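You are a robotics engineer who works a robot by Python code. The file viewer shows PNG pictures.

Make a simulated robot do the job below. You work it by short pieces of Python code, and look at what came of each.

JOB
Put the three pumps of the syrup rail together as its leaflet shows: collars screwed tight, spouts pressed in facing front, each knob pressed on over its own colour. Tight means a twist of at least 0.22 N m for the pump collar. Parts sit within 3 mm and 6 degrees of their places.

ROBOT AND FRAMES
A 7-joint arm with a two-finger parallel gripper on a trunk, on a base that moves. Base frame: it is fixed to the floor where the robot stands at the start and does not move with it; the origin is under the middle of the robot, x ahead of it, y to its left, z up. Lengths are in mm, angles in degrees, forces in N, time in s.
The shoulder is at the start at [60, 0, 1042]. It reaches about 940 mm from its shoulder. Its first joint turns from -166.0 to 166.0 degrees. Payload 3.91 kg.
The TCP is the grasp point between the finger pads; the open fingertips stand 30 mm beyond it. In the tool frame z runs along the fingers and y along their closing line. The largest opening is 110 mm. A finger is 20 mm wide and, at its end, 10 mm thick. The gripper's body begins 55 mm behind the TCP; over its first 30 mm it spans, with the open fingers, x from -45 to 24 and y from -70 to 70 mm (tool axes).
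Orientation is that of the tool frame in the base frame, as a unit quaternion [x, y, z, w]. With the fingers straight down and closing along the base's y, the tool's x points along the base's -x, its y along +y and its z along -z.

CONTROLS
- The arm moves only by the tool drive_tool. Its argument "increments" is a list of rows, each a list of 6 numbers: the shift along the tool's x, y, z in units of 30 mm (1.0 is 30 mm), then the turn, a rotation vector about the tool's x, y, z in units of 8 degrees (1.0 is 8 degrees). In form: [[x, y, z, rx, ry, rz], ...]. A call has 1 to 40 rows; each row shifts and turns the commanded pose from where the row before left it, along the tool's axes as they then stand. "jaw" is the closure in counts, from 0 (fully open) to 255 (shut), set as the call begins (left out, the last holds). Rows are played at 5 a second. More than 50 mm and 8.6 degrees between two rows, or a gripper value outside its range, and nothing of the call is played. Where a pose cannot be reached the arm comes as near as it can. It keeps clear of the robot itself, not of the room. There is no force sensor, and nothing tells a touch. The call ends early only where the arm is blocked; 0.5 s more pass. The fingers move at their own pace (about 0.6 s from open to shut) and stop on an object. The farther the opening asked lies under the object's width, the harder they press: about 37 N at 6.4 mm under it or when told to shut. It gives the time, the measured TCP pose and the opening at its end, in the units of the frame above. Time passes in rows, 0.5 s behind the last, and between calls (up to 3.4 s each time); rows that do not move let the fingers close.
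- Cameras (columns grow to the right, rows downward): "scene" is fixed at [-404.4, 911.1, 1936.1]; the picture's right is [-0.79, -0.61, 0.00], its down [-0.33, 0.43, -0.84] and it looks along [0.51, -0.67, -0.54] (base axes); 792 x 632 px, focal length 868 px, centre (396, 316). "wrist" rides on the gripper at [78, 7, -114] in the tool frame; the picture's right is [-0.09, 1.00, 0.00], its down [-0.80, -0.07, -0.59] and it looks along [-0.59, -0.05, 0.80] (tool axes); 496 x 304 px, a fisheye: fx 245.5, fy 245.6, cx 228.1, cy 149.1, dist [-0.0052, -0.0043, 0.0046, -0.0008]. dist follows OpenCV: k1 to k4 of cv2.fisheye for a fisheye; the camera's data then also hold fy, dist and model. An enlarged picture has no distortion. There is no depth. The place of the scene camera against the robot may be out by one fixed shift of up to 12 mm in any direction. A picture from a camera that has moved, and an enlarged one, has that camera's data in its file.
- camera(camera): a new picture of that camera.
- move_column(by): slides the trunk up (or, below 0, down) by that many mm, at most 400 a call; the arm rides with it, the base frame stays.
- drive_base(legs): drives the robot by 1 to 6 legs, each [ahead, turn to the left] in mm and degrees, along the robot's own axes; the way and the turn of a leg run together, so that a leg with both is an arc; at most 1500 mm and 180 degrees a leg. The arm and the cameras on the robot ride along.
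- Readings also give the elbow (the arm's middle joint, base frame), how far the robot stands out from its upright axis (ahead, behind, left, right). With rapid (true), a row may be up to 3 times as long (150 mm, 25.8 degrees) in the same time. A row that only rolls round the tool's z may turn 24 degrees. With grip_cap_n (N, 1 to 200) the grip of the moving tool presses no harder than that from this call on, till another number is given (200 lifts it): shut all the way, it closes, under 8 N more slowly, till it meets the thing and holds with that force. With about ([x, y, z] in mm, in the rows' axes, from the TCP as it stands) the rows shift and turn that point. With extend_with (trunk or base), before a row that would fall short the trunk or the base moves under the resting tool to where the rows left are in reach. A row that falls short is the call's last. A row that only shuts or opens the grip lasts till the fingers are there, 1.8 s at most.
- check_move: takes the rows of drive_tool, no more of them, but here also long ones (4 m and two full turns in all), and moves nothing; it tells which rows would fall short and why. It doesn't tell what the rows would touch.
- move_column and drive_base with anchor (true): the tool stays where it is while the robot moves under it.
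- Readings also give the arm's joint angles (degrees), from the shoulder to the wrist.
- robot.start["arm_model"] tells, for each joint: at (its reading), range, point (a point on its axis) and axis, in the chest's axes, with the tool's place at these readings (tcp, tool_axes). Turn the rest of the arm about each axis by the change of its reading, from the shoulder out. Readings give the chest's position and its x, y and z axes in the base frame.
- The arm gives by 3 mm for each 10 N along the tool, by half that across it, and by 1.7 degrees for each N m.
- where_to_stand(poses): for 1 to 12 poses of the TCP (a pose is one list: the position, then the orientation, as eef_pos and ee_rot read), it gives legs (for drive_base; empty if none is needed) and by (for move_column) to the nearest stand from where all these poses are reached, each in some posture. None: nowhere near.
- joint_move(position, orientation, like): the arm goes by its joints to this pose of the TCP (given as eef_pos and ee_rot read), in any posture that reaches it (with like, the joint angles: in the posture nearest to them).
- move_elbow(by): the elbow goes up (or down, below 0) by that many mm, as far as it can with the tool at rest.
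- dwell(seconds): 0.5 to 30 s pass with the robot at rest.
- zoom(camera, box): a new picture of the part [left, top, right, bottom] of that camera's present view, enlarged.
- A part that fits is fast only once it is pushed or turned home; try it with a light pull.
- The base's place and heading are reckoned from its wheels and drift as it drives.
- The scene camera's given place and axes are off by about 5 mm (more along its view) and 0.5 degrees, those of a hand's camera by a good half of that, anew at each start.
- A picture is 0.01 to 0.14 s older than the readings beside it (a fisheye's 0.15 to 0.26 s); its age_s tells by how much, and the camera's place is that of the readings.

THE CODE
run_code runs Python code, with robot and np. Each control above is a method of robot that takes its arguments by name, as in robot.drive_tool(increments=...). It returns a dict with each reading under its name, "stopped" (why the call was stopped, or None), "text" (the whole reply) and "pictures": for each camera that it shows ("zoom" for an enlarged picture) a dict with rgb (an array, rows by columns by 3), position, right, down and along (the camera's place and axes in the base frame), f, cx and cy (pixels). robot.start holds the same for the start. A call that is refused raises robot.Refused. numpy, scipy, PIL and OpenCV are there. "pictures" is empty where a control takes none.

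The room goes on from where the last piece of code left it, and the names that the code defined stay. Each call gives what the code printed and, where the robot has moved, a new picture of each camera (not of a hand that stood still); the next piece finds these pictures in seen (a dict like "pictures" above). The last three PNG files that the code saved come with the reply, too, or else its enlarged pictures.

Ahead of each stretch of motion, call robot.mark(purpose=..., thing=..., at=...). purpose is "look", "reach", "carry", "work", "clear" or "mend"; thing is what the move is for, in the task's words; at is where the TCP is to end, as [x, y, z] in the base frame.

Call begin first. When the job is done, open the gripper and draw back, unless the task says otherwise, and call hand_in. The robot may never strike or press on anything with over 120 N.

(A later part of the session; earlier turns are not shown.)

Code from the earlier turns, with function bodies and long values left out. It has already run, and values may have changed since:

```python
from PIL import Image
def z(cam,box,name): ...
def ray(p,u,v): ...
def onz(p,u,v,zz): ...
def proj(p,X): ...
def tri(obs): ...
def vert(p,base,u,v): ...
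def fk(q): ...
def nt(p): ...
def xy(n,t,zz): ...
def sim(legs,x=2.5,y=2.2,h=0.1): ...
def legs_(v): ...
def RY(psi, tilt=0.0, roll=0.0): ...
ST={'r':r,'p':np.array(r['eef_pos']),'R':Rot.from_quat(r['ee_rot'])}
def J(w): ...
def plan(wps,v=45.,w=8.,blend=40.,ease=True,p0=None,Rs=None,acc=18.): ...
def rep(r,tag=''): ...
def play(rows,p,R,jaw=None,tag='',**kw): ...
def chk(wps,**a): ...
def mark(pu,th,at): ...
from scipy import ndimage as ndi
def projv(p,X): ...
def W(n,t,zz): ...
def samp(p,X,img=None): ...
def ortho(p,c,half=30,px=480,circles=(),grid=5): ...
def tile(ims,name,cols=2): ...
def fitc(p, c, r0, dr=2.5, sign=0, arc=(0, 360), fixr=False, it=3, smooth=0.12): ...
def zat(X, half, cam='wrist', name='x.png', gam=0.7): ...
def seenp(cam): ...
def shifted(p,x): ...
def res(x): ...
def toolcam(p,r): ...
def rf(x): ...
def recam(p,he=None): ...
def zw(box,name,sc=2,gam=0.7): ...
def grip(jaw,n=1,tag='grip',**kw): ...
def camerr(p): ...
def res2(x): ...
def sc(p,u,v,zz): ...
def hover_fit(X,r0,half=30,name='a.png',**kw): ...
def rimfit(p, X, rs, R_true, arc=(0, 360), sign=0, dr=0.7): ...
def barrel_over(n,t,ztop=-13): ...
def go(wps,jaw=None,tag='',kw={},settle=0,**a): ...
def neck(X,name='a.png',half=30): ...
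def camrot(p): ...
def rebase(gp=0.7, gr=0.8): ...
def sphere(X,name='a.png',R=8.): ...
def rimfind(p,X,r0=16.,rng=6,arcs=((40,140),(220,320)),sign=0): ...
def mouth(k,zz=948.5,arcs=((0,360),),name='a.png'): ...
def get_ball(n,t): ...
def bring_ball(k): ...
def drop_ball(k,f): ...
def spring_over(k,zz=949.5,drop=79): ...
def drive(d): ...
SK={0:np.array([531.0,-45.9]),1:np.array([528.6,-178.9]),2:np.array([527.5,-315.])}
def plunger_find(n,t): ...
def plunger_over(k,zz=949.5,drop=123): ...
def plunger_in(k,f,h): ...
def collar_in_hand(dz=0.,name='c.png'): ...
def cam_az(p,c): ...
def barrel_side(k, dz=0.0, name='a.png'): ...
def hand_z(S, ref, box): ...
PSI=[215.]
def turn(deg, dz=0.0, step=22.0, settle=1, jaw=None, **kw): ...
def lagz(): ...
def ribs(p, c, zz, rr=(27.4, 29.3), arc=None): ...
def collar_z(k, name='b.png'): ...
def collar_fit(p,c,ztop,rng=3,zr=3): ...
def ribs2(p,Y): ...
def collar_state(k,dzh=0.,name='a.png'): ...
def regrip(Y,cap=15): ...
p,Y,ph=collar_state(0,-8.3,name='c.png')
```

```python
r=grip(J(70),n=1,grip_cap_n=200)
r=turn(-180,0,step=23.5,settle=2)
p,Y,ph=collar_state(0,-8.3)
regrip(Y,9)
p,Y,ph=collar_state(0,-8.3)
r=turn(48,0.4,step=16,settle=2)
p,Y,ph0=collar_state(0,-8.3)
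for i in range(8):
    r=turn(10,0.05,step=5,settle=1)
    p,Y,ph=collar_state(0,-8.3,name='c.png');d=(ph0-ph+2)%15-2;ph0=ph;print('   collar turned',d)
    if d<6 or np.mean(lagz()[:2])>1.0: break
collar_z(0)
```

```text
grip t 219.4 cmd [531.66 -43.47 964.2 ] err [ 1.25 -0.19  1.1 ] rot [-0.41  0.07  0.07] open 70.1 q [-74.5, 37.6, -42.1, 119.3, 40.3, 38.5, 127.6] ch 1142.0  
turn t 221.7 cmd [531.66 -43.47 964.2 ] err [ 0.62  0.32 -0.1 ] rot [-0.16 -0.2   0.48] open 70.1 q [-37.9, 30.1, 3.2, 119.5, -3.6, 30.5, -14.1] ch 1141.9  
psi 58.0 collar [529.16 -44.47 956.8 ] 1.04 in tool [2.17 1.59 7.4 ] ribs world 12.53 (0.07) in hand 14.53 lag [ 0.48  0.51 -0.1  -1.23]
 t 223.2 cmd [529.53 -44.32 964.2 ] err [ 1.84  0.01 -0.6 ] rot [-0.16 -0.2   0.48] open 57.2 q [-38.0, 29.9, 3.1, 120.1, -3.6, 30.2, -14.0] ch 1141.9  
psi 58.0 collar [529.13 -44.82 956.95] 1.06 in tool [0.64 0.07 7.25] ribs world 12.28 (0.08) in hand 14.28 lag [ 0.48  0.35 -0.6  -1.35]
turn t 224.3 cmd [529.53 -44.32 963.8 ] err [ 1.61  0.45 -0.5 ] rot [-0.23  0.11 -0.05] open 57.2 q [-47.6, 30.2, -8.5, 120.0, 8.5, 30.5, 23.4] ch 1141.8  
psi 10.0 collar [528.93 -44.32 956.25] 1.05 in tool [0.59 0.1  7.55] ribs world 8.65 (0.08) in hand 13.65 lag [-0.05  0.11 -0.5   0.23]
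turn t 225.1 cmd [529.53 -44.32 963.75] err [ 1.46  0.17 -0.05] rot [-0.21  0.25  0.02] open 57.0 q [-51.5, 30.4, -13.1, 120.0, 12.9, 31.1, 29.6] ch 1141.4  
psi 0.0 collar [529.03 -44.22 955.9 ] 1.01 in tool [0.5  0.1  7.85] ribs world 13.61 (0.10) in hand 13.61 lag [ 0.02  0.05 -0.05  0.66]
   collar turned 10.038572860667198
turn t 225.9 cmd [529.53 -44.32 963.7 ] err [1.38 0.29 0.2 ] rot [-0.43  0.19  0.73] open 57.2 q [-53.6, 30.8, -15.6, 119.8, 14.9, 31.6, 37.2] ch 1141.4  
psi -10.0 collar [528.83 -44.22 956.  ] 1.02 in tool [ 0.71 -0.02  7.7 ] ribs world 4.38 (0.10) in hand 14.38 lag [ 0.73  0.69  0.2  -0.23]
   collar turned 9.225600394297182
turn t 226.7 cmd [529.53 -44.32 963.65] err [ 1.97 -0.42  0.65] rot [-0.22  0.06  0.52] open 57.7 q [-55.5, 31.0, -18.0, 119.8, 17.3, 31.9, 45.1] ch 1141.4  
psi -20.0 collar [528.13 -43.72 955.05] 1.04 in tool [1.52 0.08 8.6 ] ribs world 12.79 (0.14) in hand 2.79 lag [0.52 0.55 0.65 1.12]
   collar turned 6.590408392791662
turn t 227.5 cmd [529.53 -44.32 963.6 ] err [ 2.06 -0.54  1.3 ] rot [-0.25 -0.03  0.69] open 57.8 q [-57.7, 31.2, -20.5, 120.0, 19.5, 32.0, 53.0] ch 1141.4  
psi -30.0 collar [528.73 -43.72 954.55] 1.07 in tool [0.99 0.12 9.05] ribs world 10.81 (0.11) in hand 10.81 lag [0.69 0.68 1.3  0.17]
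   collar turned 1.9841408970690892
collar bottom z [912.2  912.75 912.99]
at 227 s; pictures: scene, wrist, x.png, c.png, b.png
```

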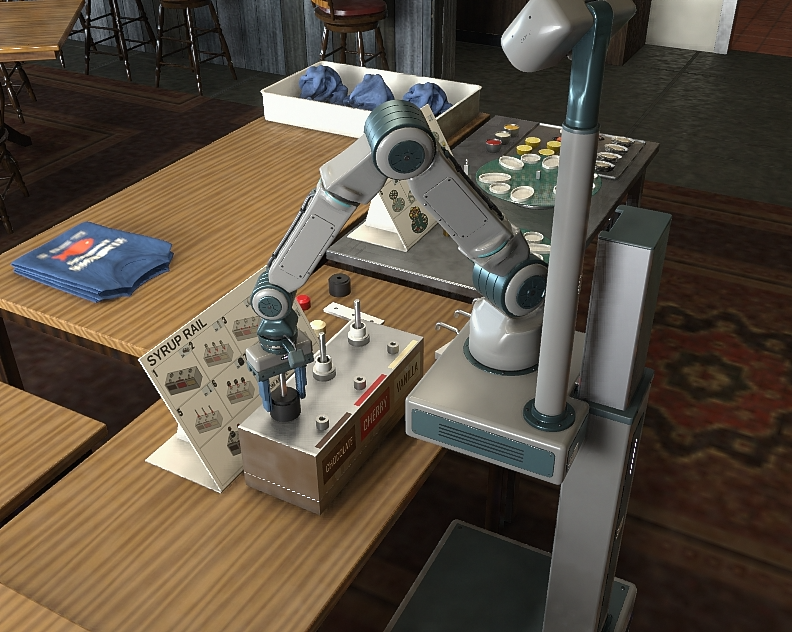

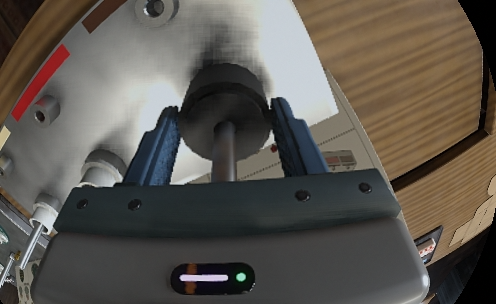

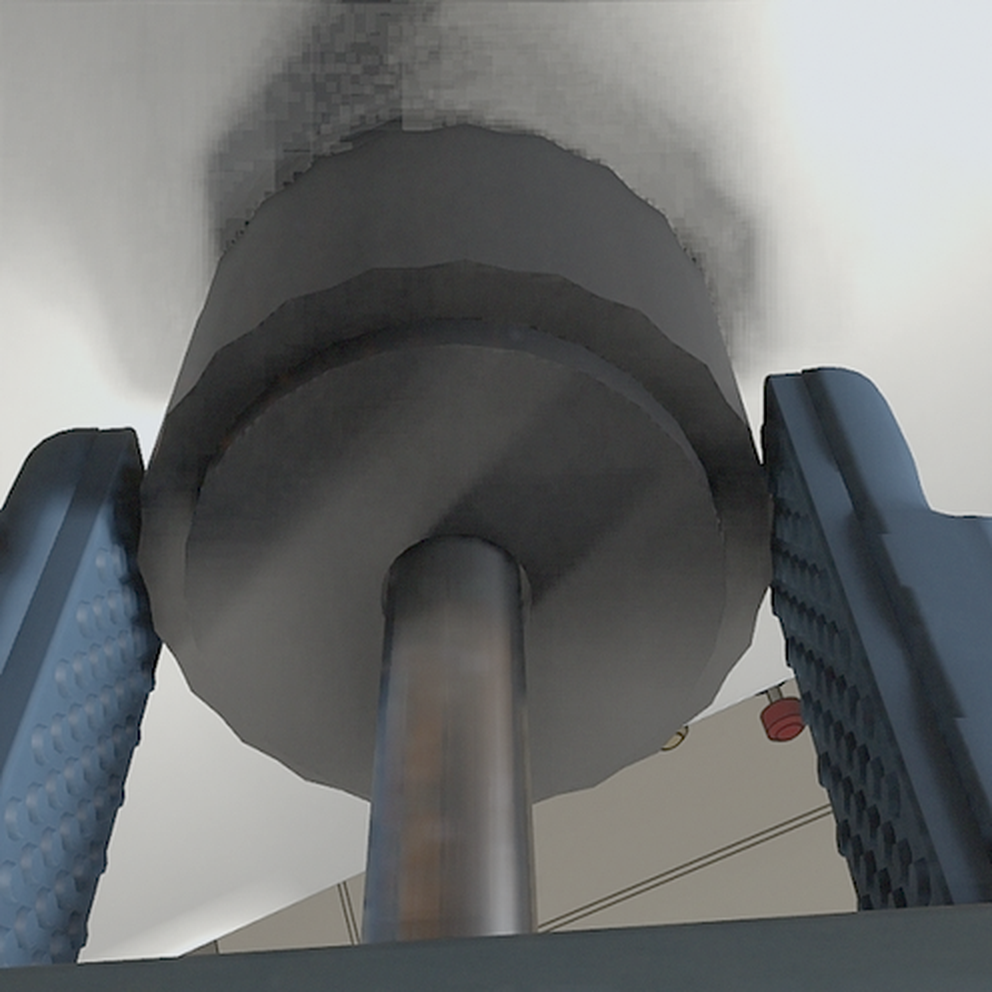

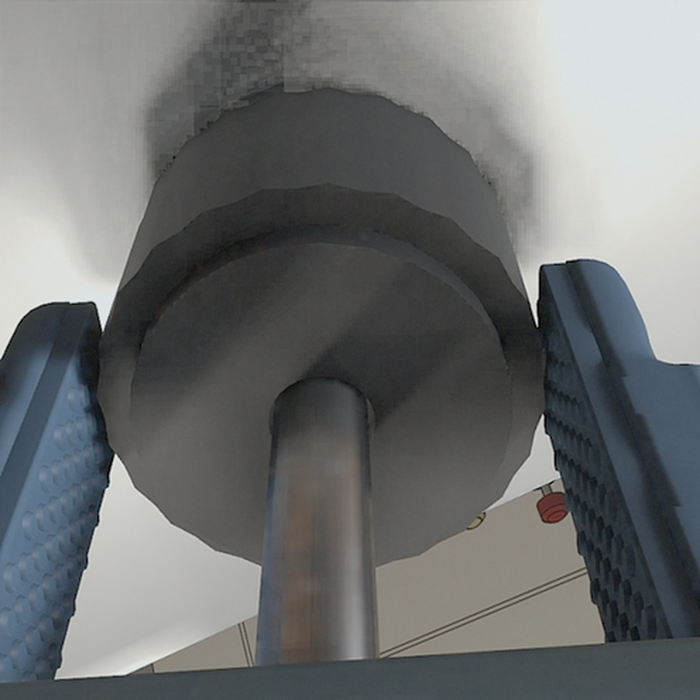

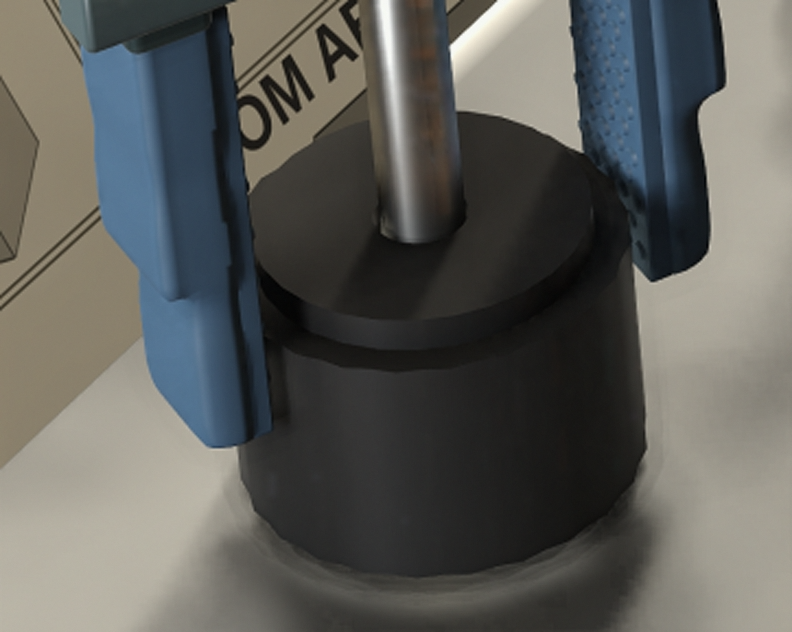

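```python
for i in range(3):
    r=turn(8,0.0,step=4,settle=1,jaw=255,grip_cap_n=16)
    p,Y,ph=collar_state(0,-8.6,name='c.png');d=(ph0-ph+2)%15-2;ph0=ph;print('   collar turned',d)
    if d<3 or np.mean(lagz()[:2])>1.1: break
```

```text
turn t 228.2 cmd [529.53 -44.32 963.6 ] err [ 1.79 -0.29  1.3 ] rot [-0.09 -0.21  1.21] open 57.3 q [-59.1, 31.4, -22.2, 120.1, 21.5, 32.2, 59.0] ch 1141.4  
psi -38.0 collar [529.33 -43.92 954.25] 1.06 in tool [0.4  0.19 9.35] ribs world 5.34 (0.11) in hand 13.34 lag [1.21 1.1  1.3  1.81]
   collar turned 5.471953693431998
at 228 s; pictures: scene, wrist, x.png, c.png
```

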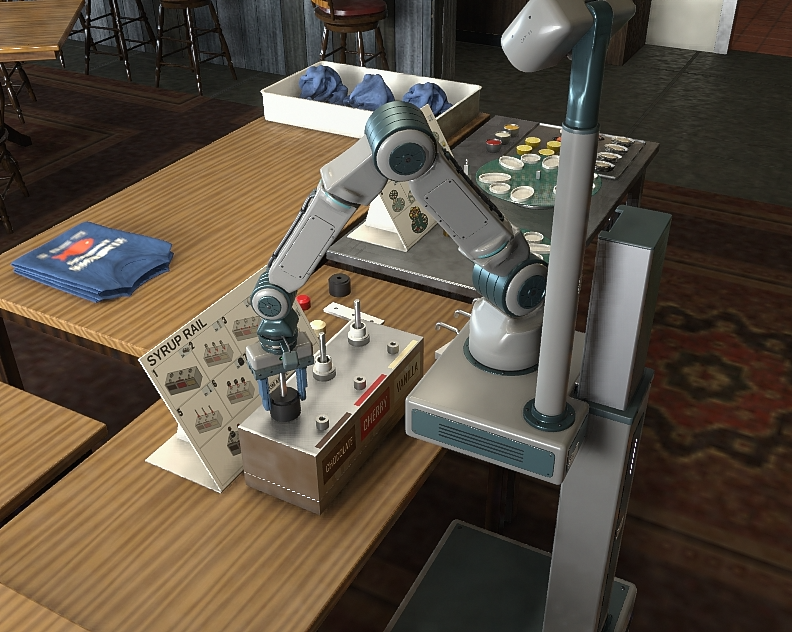

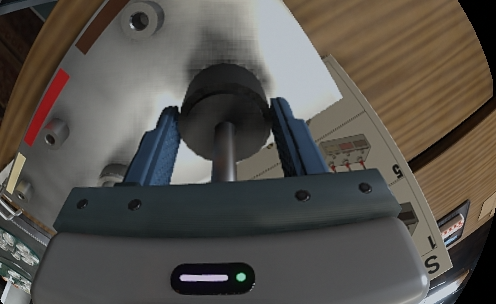

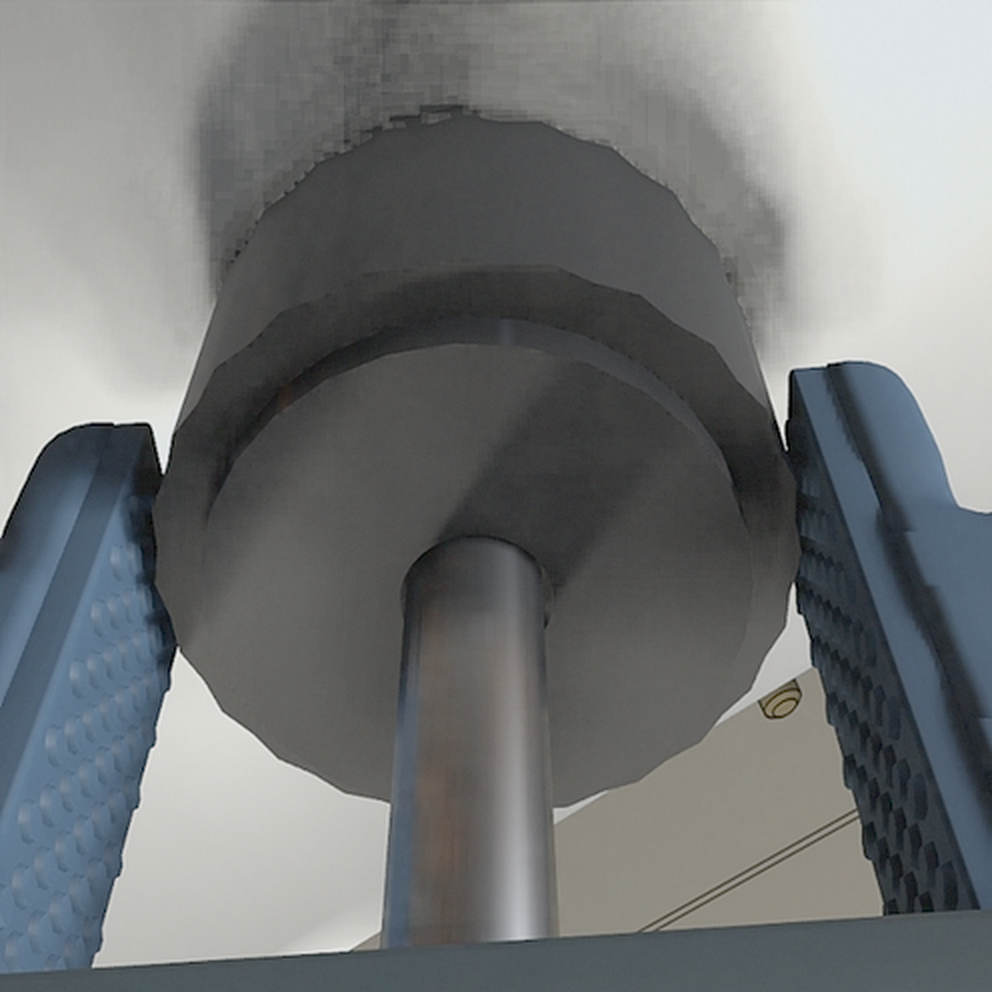

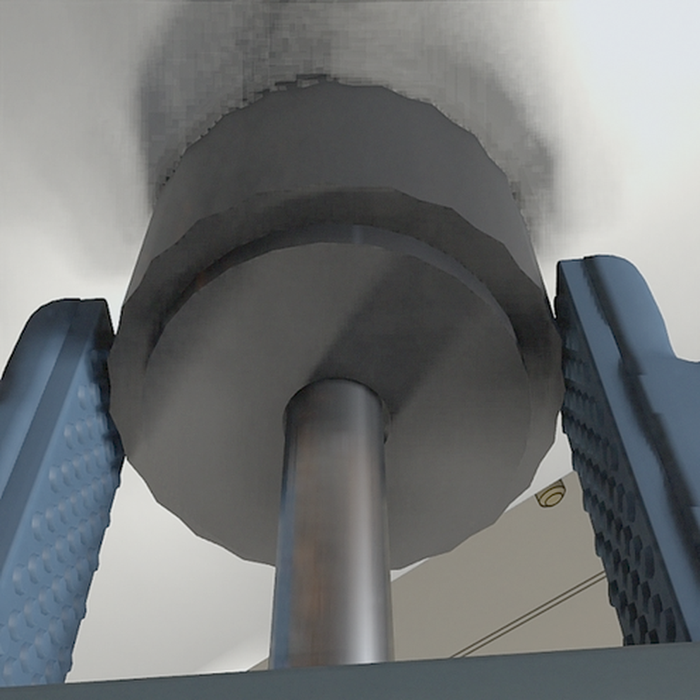

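```python
mark('clear','pump collar',xy(529.5,-44.3,1065))
r=grip(J(78),n=2,grip_cap_n=200)
p,Y,ph=collar_state(0,-8.6,name='c.png');Z0=collar_z(0,'b.png')
mark('reach','pump collar',xy(854,-431,810))
c=nt(ST['p'])
wp=[(xy(c[0],c[1],1078),RY(-38)),(xy(700,-300,1085),RY(45)),(xy(854,-431,1075),RY(90)),(xy(854,-431,850),RY(90),35)]
go(wp,blend=30,settle=3);PSI[0]=90
def collar_find(n,t):
    p=zat((n,t,790),45,name='x.png');f=rimfind(p,(n,t,802),(6.58,),rng=8,arcs=((0,360),),sign=(1,));Y,s_=collar_fit(p,f,802,rng=1.5);print(f,Y,s_)
    tile([ortho(p,(n,t,Y[2]),half=36,px=600,grid=4,circles=[(Y[0],Y[1],6.58),(Y[0],Y[1],23.65)])],'a.png');return Y
Y=collar_find(854,-431)
```

```text
grip t 229.1 cmd [529.53 -44.32 963.6 ] err [ 0.   -1.31  0.6 ] rot [-0.09 -0.21  0.01] open 78.1 q [-59.3, 31.4, -22.5, 120.2, 21.7, 32.1, 59.7] ch 1141.4  
psi -38.0 collar [529.53 -42.52 954.4 ] 1.06 in tool [1.11 1.42 9.2 ] ribs world 8.04 (0.08) in hand 1.04 lag [0.01 0.06 0.6  1.08]
collar bottom z [912.3  912.75 912.95]
 t 235.1 cmd [ 854. -431.  850.] err [1.76 0.96 2.4 ] rot [-0.32  0.03  0.32] open 78.1 q [6.5, 67.4, -5.7, 62.7, 6.5, 50.3, -102.6] ch 1141.2  
[ 853.4 -433.    20. ] [ 853.6  -432.4   800.95] 1.0863047103897598
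at 235 s; pictures: scene, wrist, b.png, x.png, a.png
```

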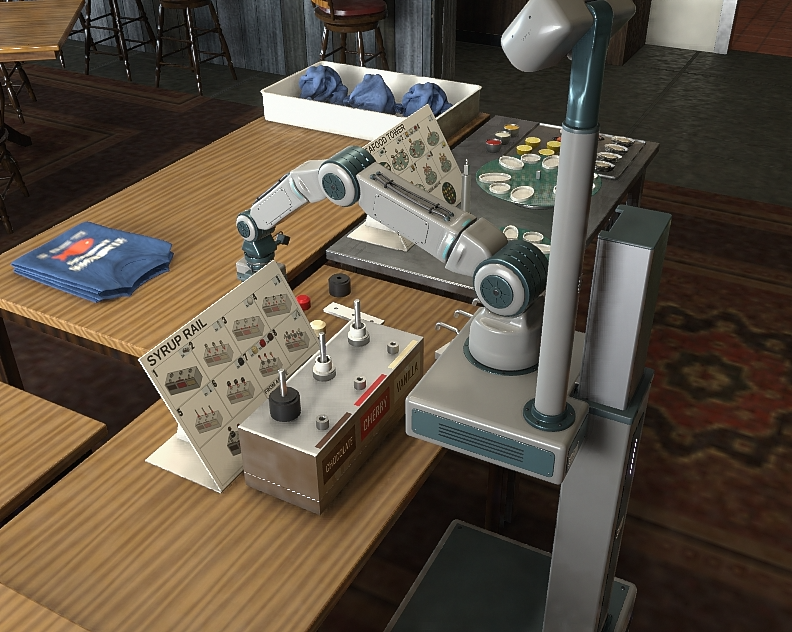

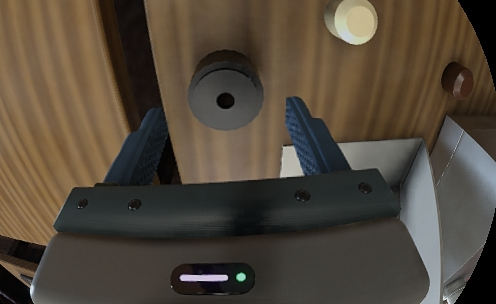

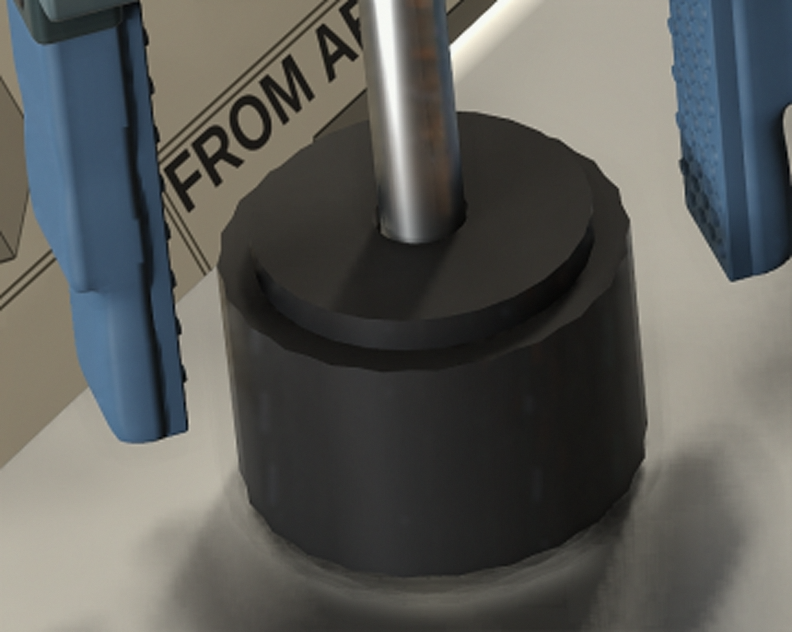

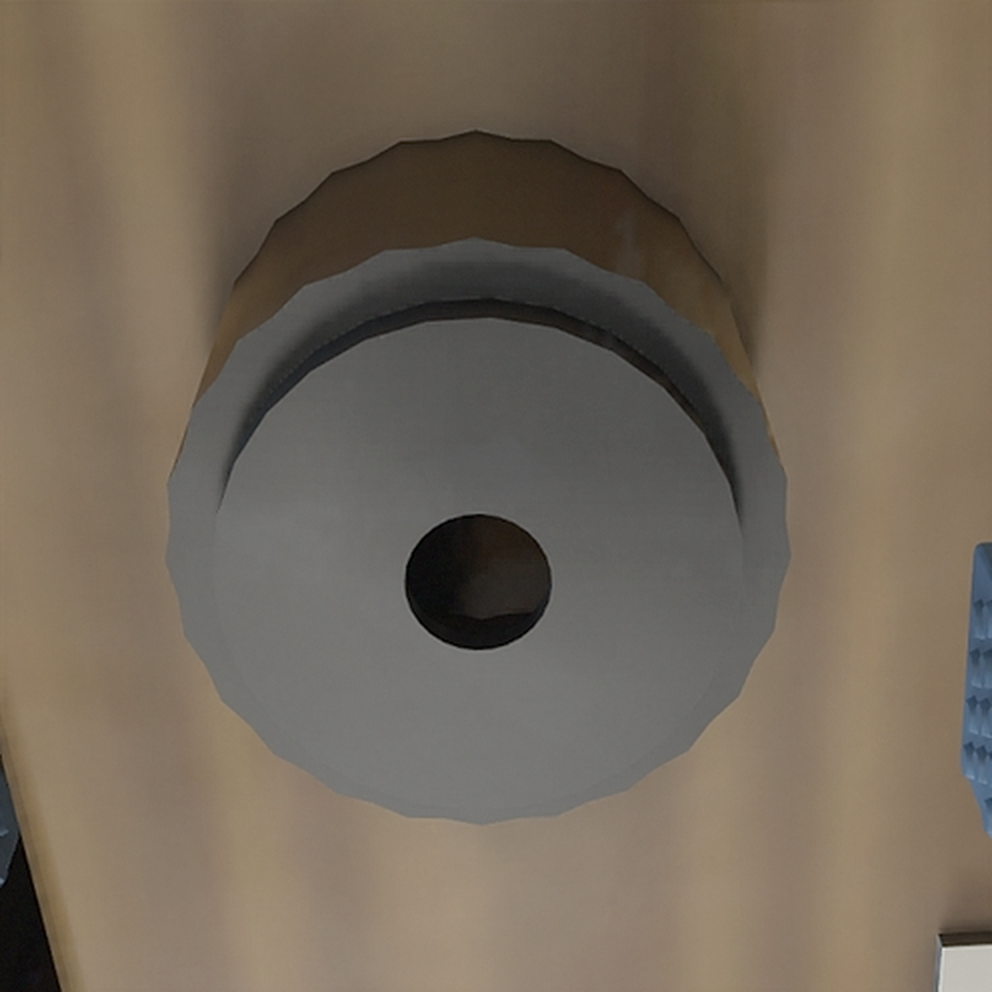

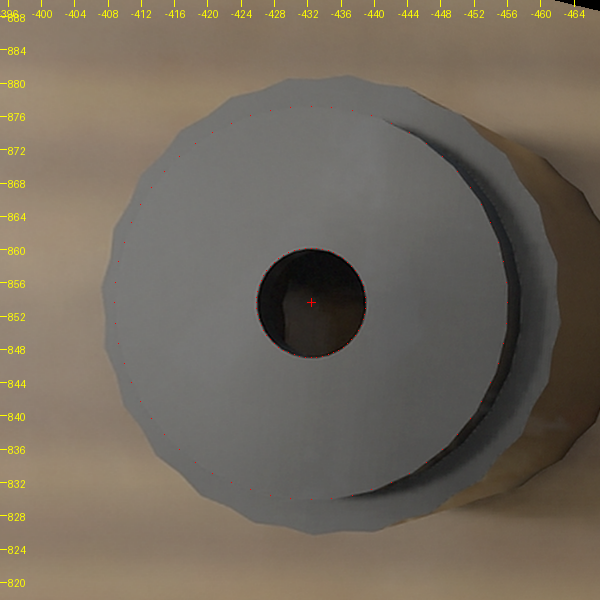

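```python
def collar_pick(Y):
    go([(xy(Y[0],Y[1],836),RY(90)),(xy(Y[0],Y[1],Y[2]+8),RY(90))],v=18,blend=6)
    r=grip(255,n=2);assert 52<r['opening']<59
    p,Y2,ph=collar_state(0,-8,name='c.png');return ST['R'].inv().apply(xy(*Y2)-ST['p'])
def collar_bring(k,psi,wp0):
    mark('carry','pump collar',xy(*SK[k],970))
    wp=wp0+[(xy(*SK[k],1098),RY(psi)),(xy(*SK[k],1070),RY(psi),8)]
    rows,_,_=plan(wp,blend=35);t_=robot.check_move(increments=rows)['text'];print(len(rows),t_);assert 'every row' in t_
    r=go(wp,blend=35,settle=3);PSI[0]=psi;print(r.get("joints allow a turn about the tool's z of"))
    return barrel_side(k)
EH=collar_pick(Y)
p,o=collar_bring(1,215,[(xy(Y[0],Y[1]-3,1125),RY(95),42),(xy(660,-290,1125),RY(160))])
```

```text
t 236.2 cmd [ 853.6  -432.4   808.95] err [ 1.98 -0.55  3.25] rot [-0.32  0.03  0.32] open 78.1 q [7.0, 72.1, -5.2, 60.0, 6.2, 48.3, -102.5] ch 1141.2  
grip t 237.3 cmd [ 853.6  -432.4   808.95] err [ 2.31 -0.4   3.25] rot [-0.31  0.19  0.32] open 53.8 q [7.0, 72.1, -5.2, 59.9, 6.2, 48.4, -102.5] ch 1141.2  
psi 90 collar [ 853.5 -431.6  800.5] 1.07 in tool [-0.8   0.1   8.45] ribs world 11.33 (0.11) in hand 11.33 lag [0.32 0.22 3.25 2.9 ]
27 every row is in reach
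 t 243.5 cmd [ 527.2 -178.9 1070. ] err [ 1.41 -0.71  3.2 ] rot [-0.11 -0.03 -0.09] open 53.1 q [36.3, 19.3, 68.8, 129.5, -25.4, 46.3, -164.9] ch 1141.3  
[360.0, -50.0]
949.5 16.0 [ 528.6 -177.5   15.4] [ 528.64 -177.54   16.      0.92]
929.5 16.0 [ 528.2 -177.5   20. ] [ 528.64 -177.7    16.      0.92]
929.5 21.5 [ 528.6  -176.7    18.35] [ 528.76 -176.73   21.5     0.49]
924.5 23.0 [ 529.  -178.7   20. ] [ 529.   -178.51   23.      0.86]
tcp [ 527.2 -178.9 1070. ]
at 244 s; pictures: scene, wrist, c.png, x.png, a.png
```

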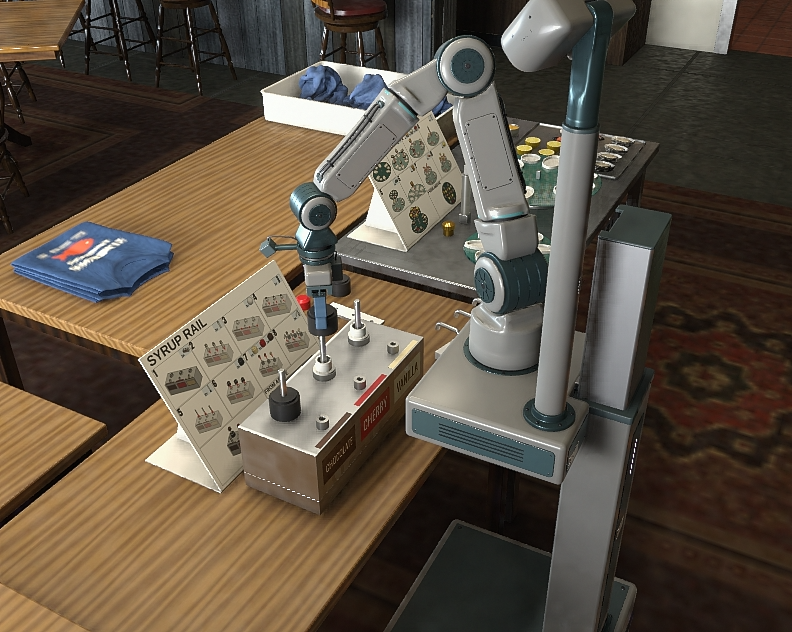

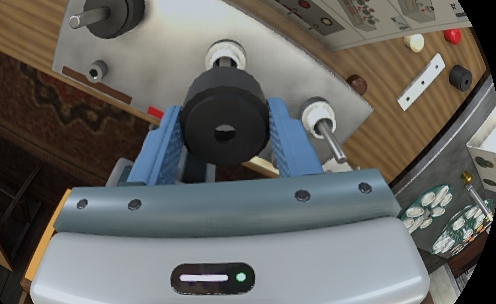

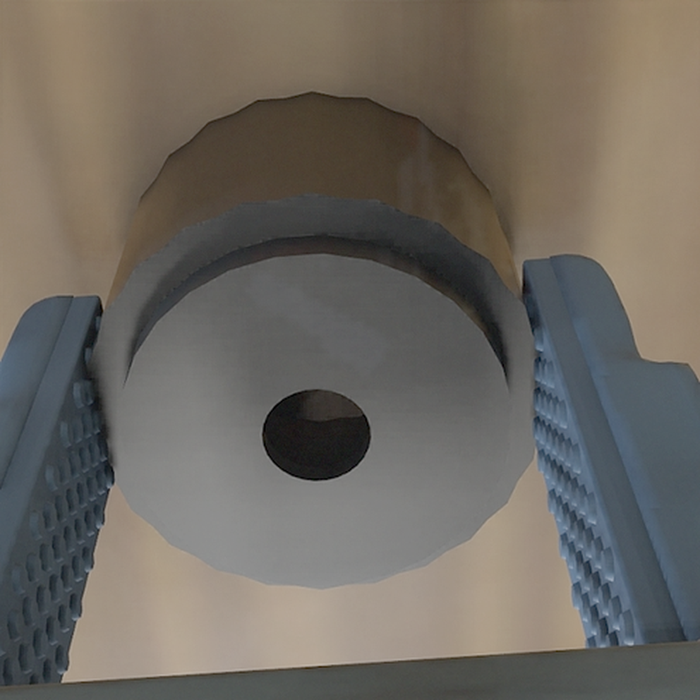

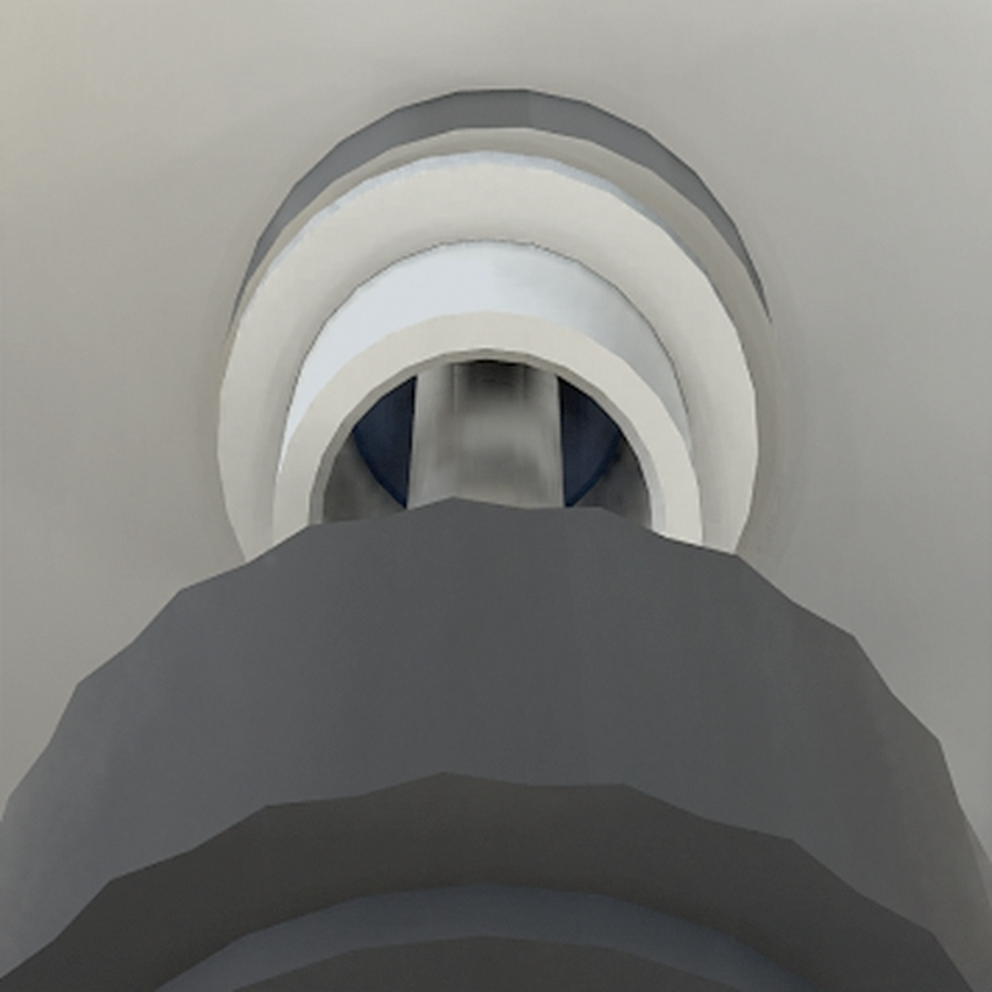

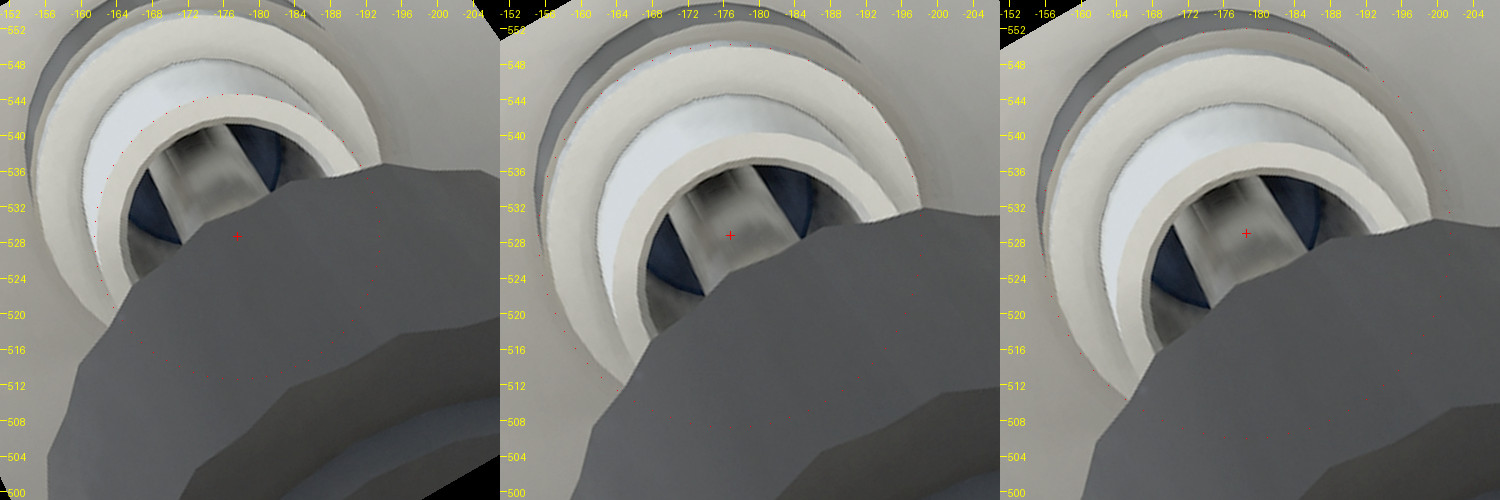

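```python
def zerr(): l=lagz();return (l[2]+l[3])/2
ez=zerr();print('ez',ez,lagz())
p,o=barrel_side(1,dz=-ez)
p2_,Y2,_=collar_state(1,-8.4,name='c.png');EH=ST['R'].inv().apply(xy(*Y2)-ST['p'])
ax=(o[0][:2]+o[1][:2])/2;sk=o[3][:2];print(ax,sk)
```

```text
ez 2.971317191493199 (np.float64(-0.08871330497319614), np.float64(0.05980653837350676), np.float64(3.2000000000000455), np.float64(2.7426343829863526))
949.5 16.0 [ 528.   -177.9    16.07] [ 528.03 -177.91   16.      0.98]
929.5 16.0 [ 527.6 -177.9   20. ] [ 528.04 -178.     16.      0.89]
929.5 21.5 [ 531.   -177.5    19.65] [ 530.84 -177.55   21.5     0.68]
924.5 23.0 [ 528.4  -178.7    19.57] [ 528.52 -178.8    23.      0.98]
tcp [ 527.2 -178.9 1070. ]
psi 215 collar [ 526.1  -179.8  1061.75] 1.04 in tool [-1.42  0.11  8.25] ribs world 3.47 (0.11) in hand 13.47 lag [-0.09  0.06  3.2   2.74]
[ 528.04 -177.95] [ 528.52 -178.8 ]
at 244 s; pictures: a.png, x.png, c.png
```

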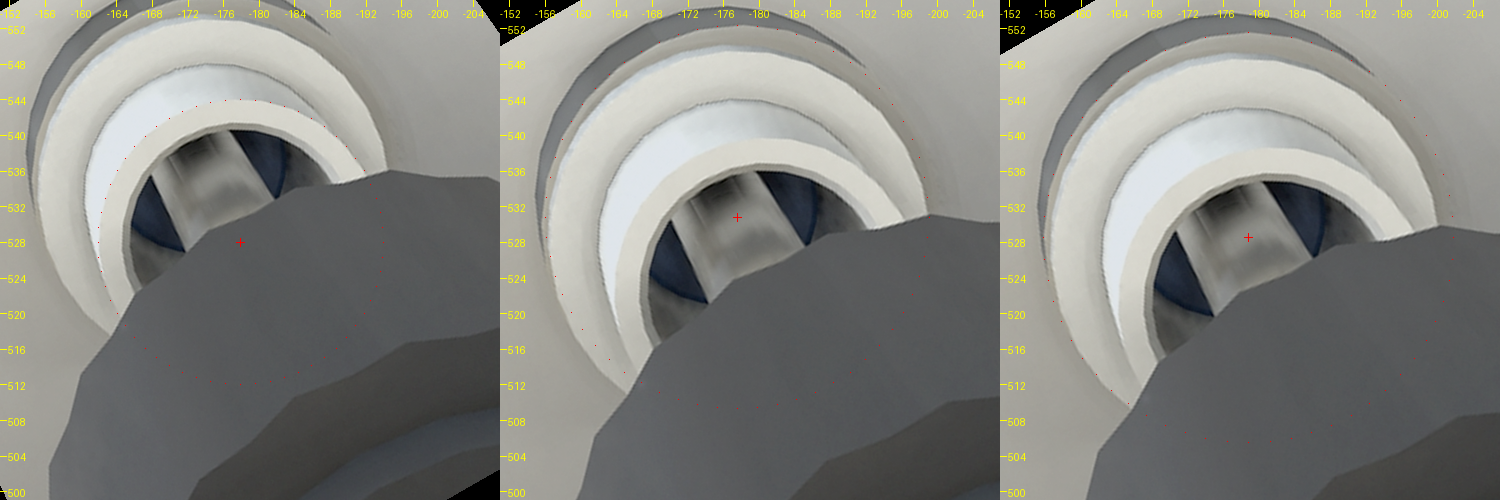

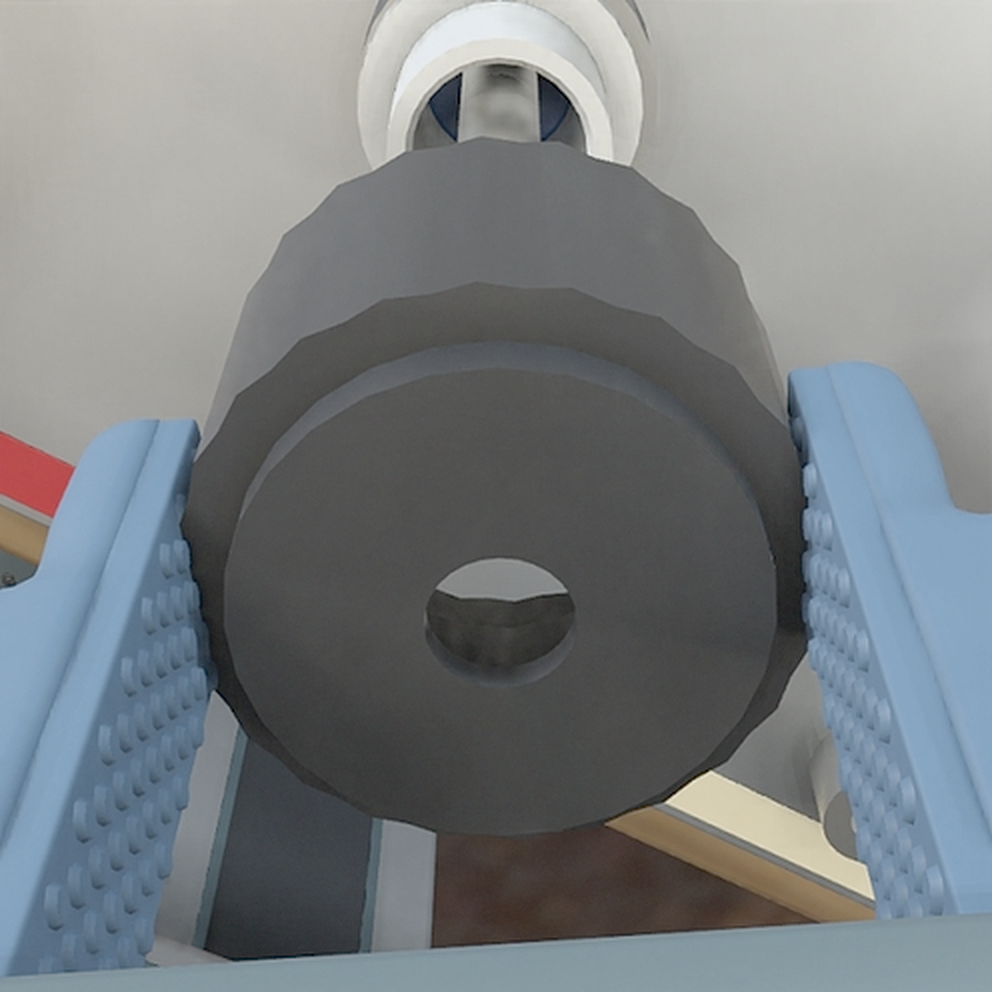

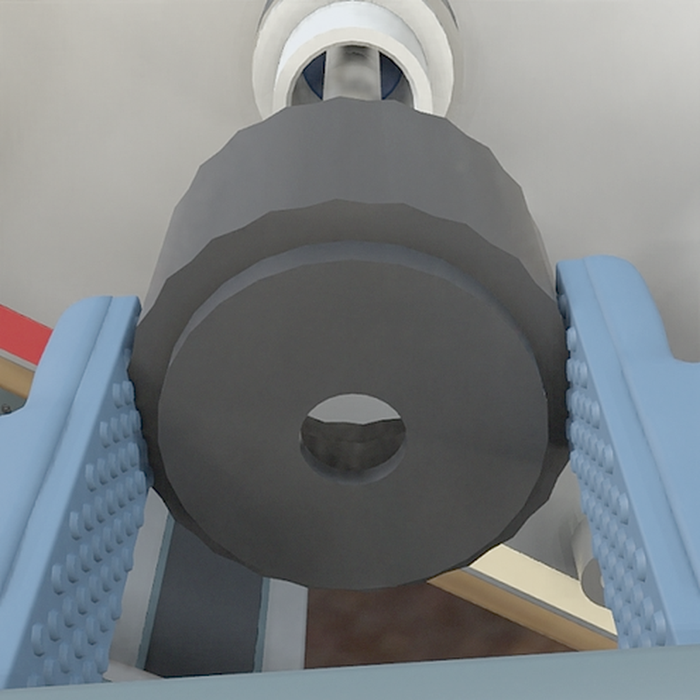

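```python
c=nt(ST['p']);n0,t0=c[:2]+ax+0.25*(sk-ax)-Y2[:2]
r=go([(xy(n0,t0,1060),RY(PSI[0]),8),(xy(n0,t0,1030),RY(PSI[0]),12),(xy(n0,t0,1006),RY(PSI[0]),6)],blend=1,settle=2)
def socket_vs_collar(k):
    ez=zerr();p2,Y2,_=collar_state(k,-8.3,name='c.png');c=nt(ST['p']);p=zat((c[0],c[1],925),36,name='x.png');az=cam_az(p,c)
    o=[fitc(p,(Y2[0],Y2[1],zz-ez),23,dr=1.5,arc=(az-42,az+42),fixr=True) for zz in(924.5,910.5)]
    tile([ortho(p,(c[0],c[1],zz-ez),half=30,px=500,grid=4,circles=[f[:3]]) for zz,f in zip((924.5,910.5),o)],'a.png');print('ez',ez,'socket',o,'collar',Y2);return o,Y2
o,Y2=socket_vs_collar(1)
```

```text
t 245.6 cmd [ 529.26 -177.26 1006.  ] err [2.   0.15 2.4 ] rot [-0.14  0.09 -0.09] open 53.1 q [25.5, 28.4, 58.2, 132.4, -40.1, 39.1, -151.9] ch 1140.6  
psi 215 collar [ 528.16 -178.16  997.55] 1.06 in tool [-1.42  0.11  8.45] ribs world 3.65 (0.11) in hand 13.65 lag [-0.09 -0.06  2.4   1.42]
ez 1.9075684695925474 socket [array([ 528.07, -178.58,   23.  ,    1.  ]), array([ 528.09, -178.57,   23.  ,    1.  ])] collar [ 528.16 -178.16  997.55]
at 246 s; pictures: scene, wrist, c.png, x.png, a.png
```

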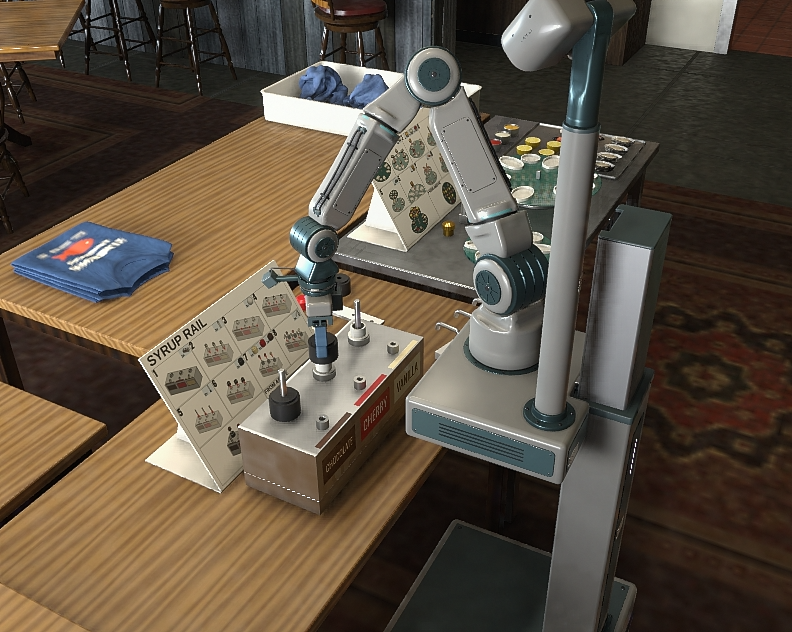

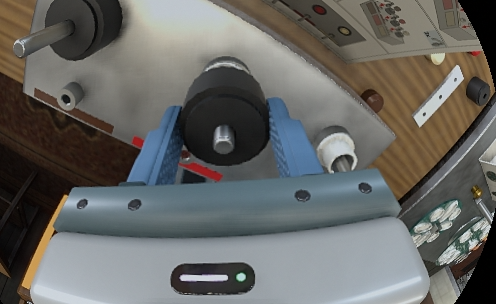

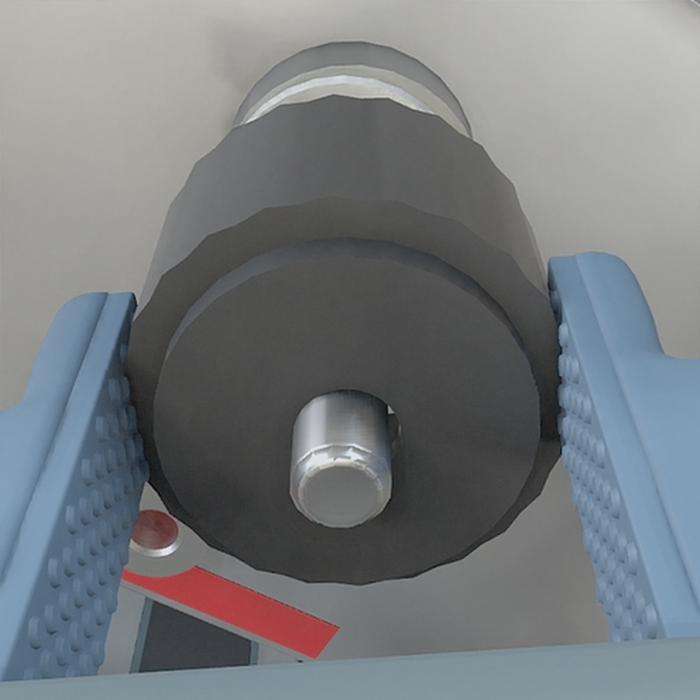

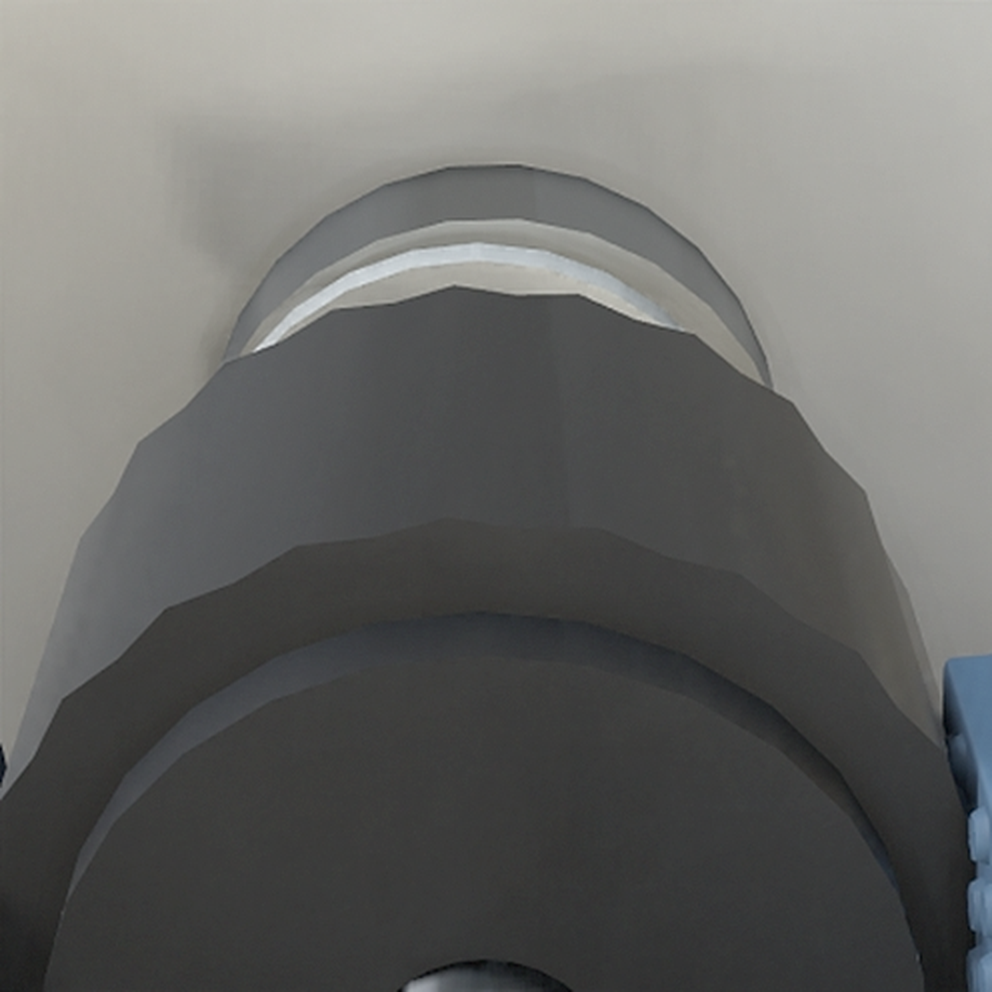

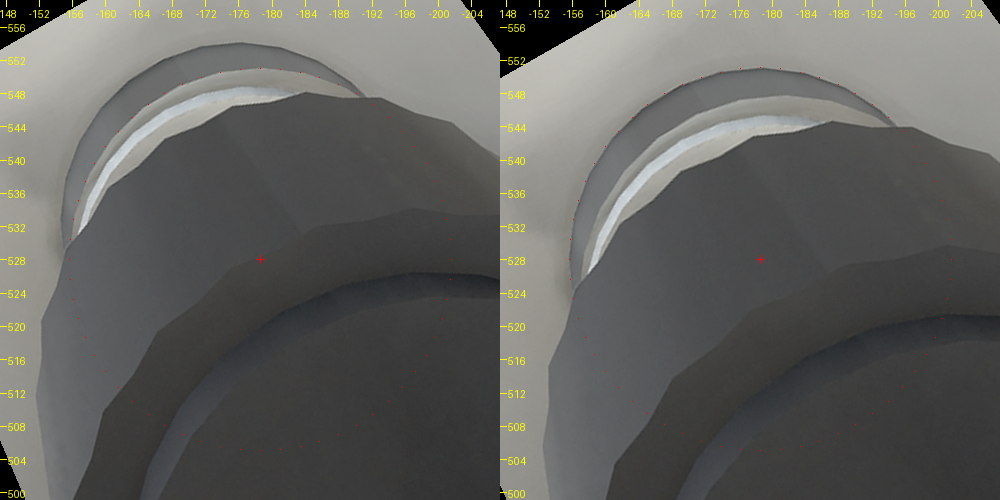

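```python
print(ST['p'], nt(ST['p']), PSI)
print(ST['r'].keys())
```

```text
[ 551.26  -87.48 1006.  ] [ 529.26 -177.26 1006.  ] [215]
dict_keys(['stopped', 'text', 'time', 'eef_pos', 'ee_rot', 'opening', 'joint angles', 'elbow', "joints allow a turn about the tool's z of", 'trunk travel left (down, up)', 'robot x, y, heading', 'stands out', 'chest position', 'chest axes', 'pictures'])
at 246 s; pictures: none, as the robot has not moved
```

```python
print(ST['r']['text'])
o,Y2=socket_vs_collar(1)
```

```text
time: 245.6
eef_pos: [553.2, -87.0, 1008.4]
ee_rot: [0.926, 0.378, -0.001, 0.001]
opening: 53.1
joint angles: [25.5, 28.4, 58.2, 132.4, -40.1, 39.1, -151.9]
elbow: [457.3, -310.2, 1466.3]
joints allow a turn about the tool's z of: [360.0, -40.0]
trunk travel left (down, up): [-587.0, 23.0]
robot x, y, heading: [199.0, -301.8, 10.0]
stands out: [480.0, 253.0, 258.0, 258.0]
chest position: [199.3, -299.1, 1140.6]
chest axes: [[0.9847, 0.1741, 0.0001], [-0.1741, 0.9847, -0.0001], [-0.0001, 0.0001, 1.0]]
psi 215 collar [ 528.16 -178.16  997.55] 1.06 in tool [-1.42  0.11  8.45] ribs world 3.61 (0.11) in hand 13.61 lag [-0.09 -0.06  2.4   1.42]
ez 1.9075684695925474 socket [array([ 528.07, -178.58,   23.  ,    1.  ]), array([ 528.09, -178.56,   23.  ,    1.  ])] collar [ 528.16 -178.16  997.55]
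at 246 s; pictures: c.png, x.png, a.png
```

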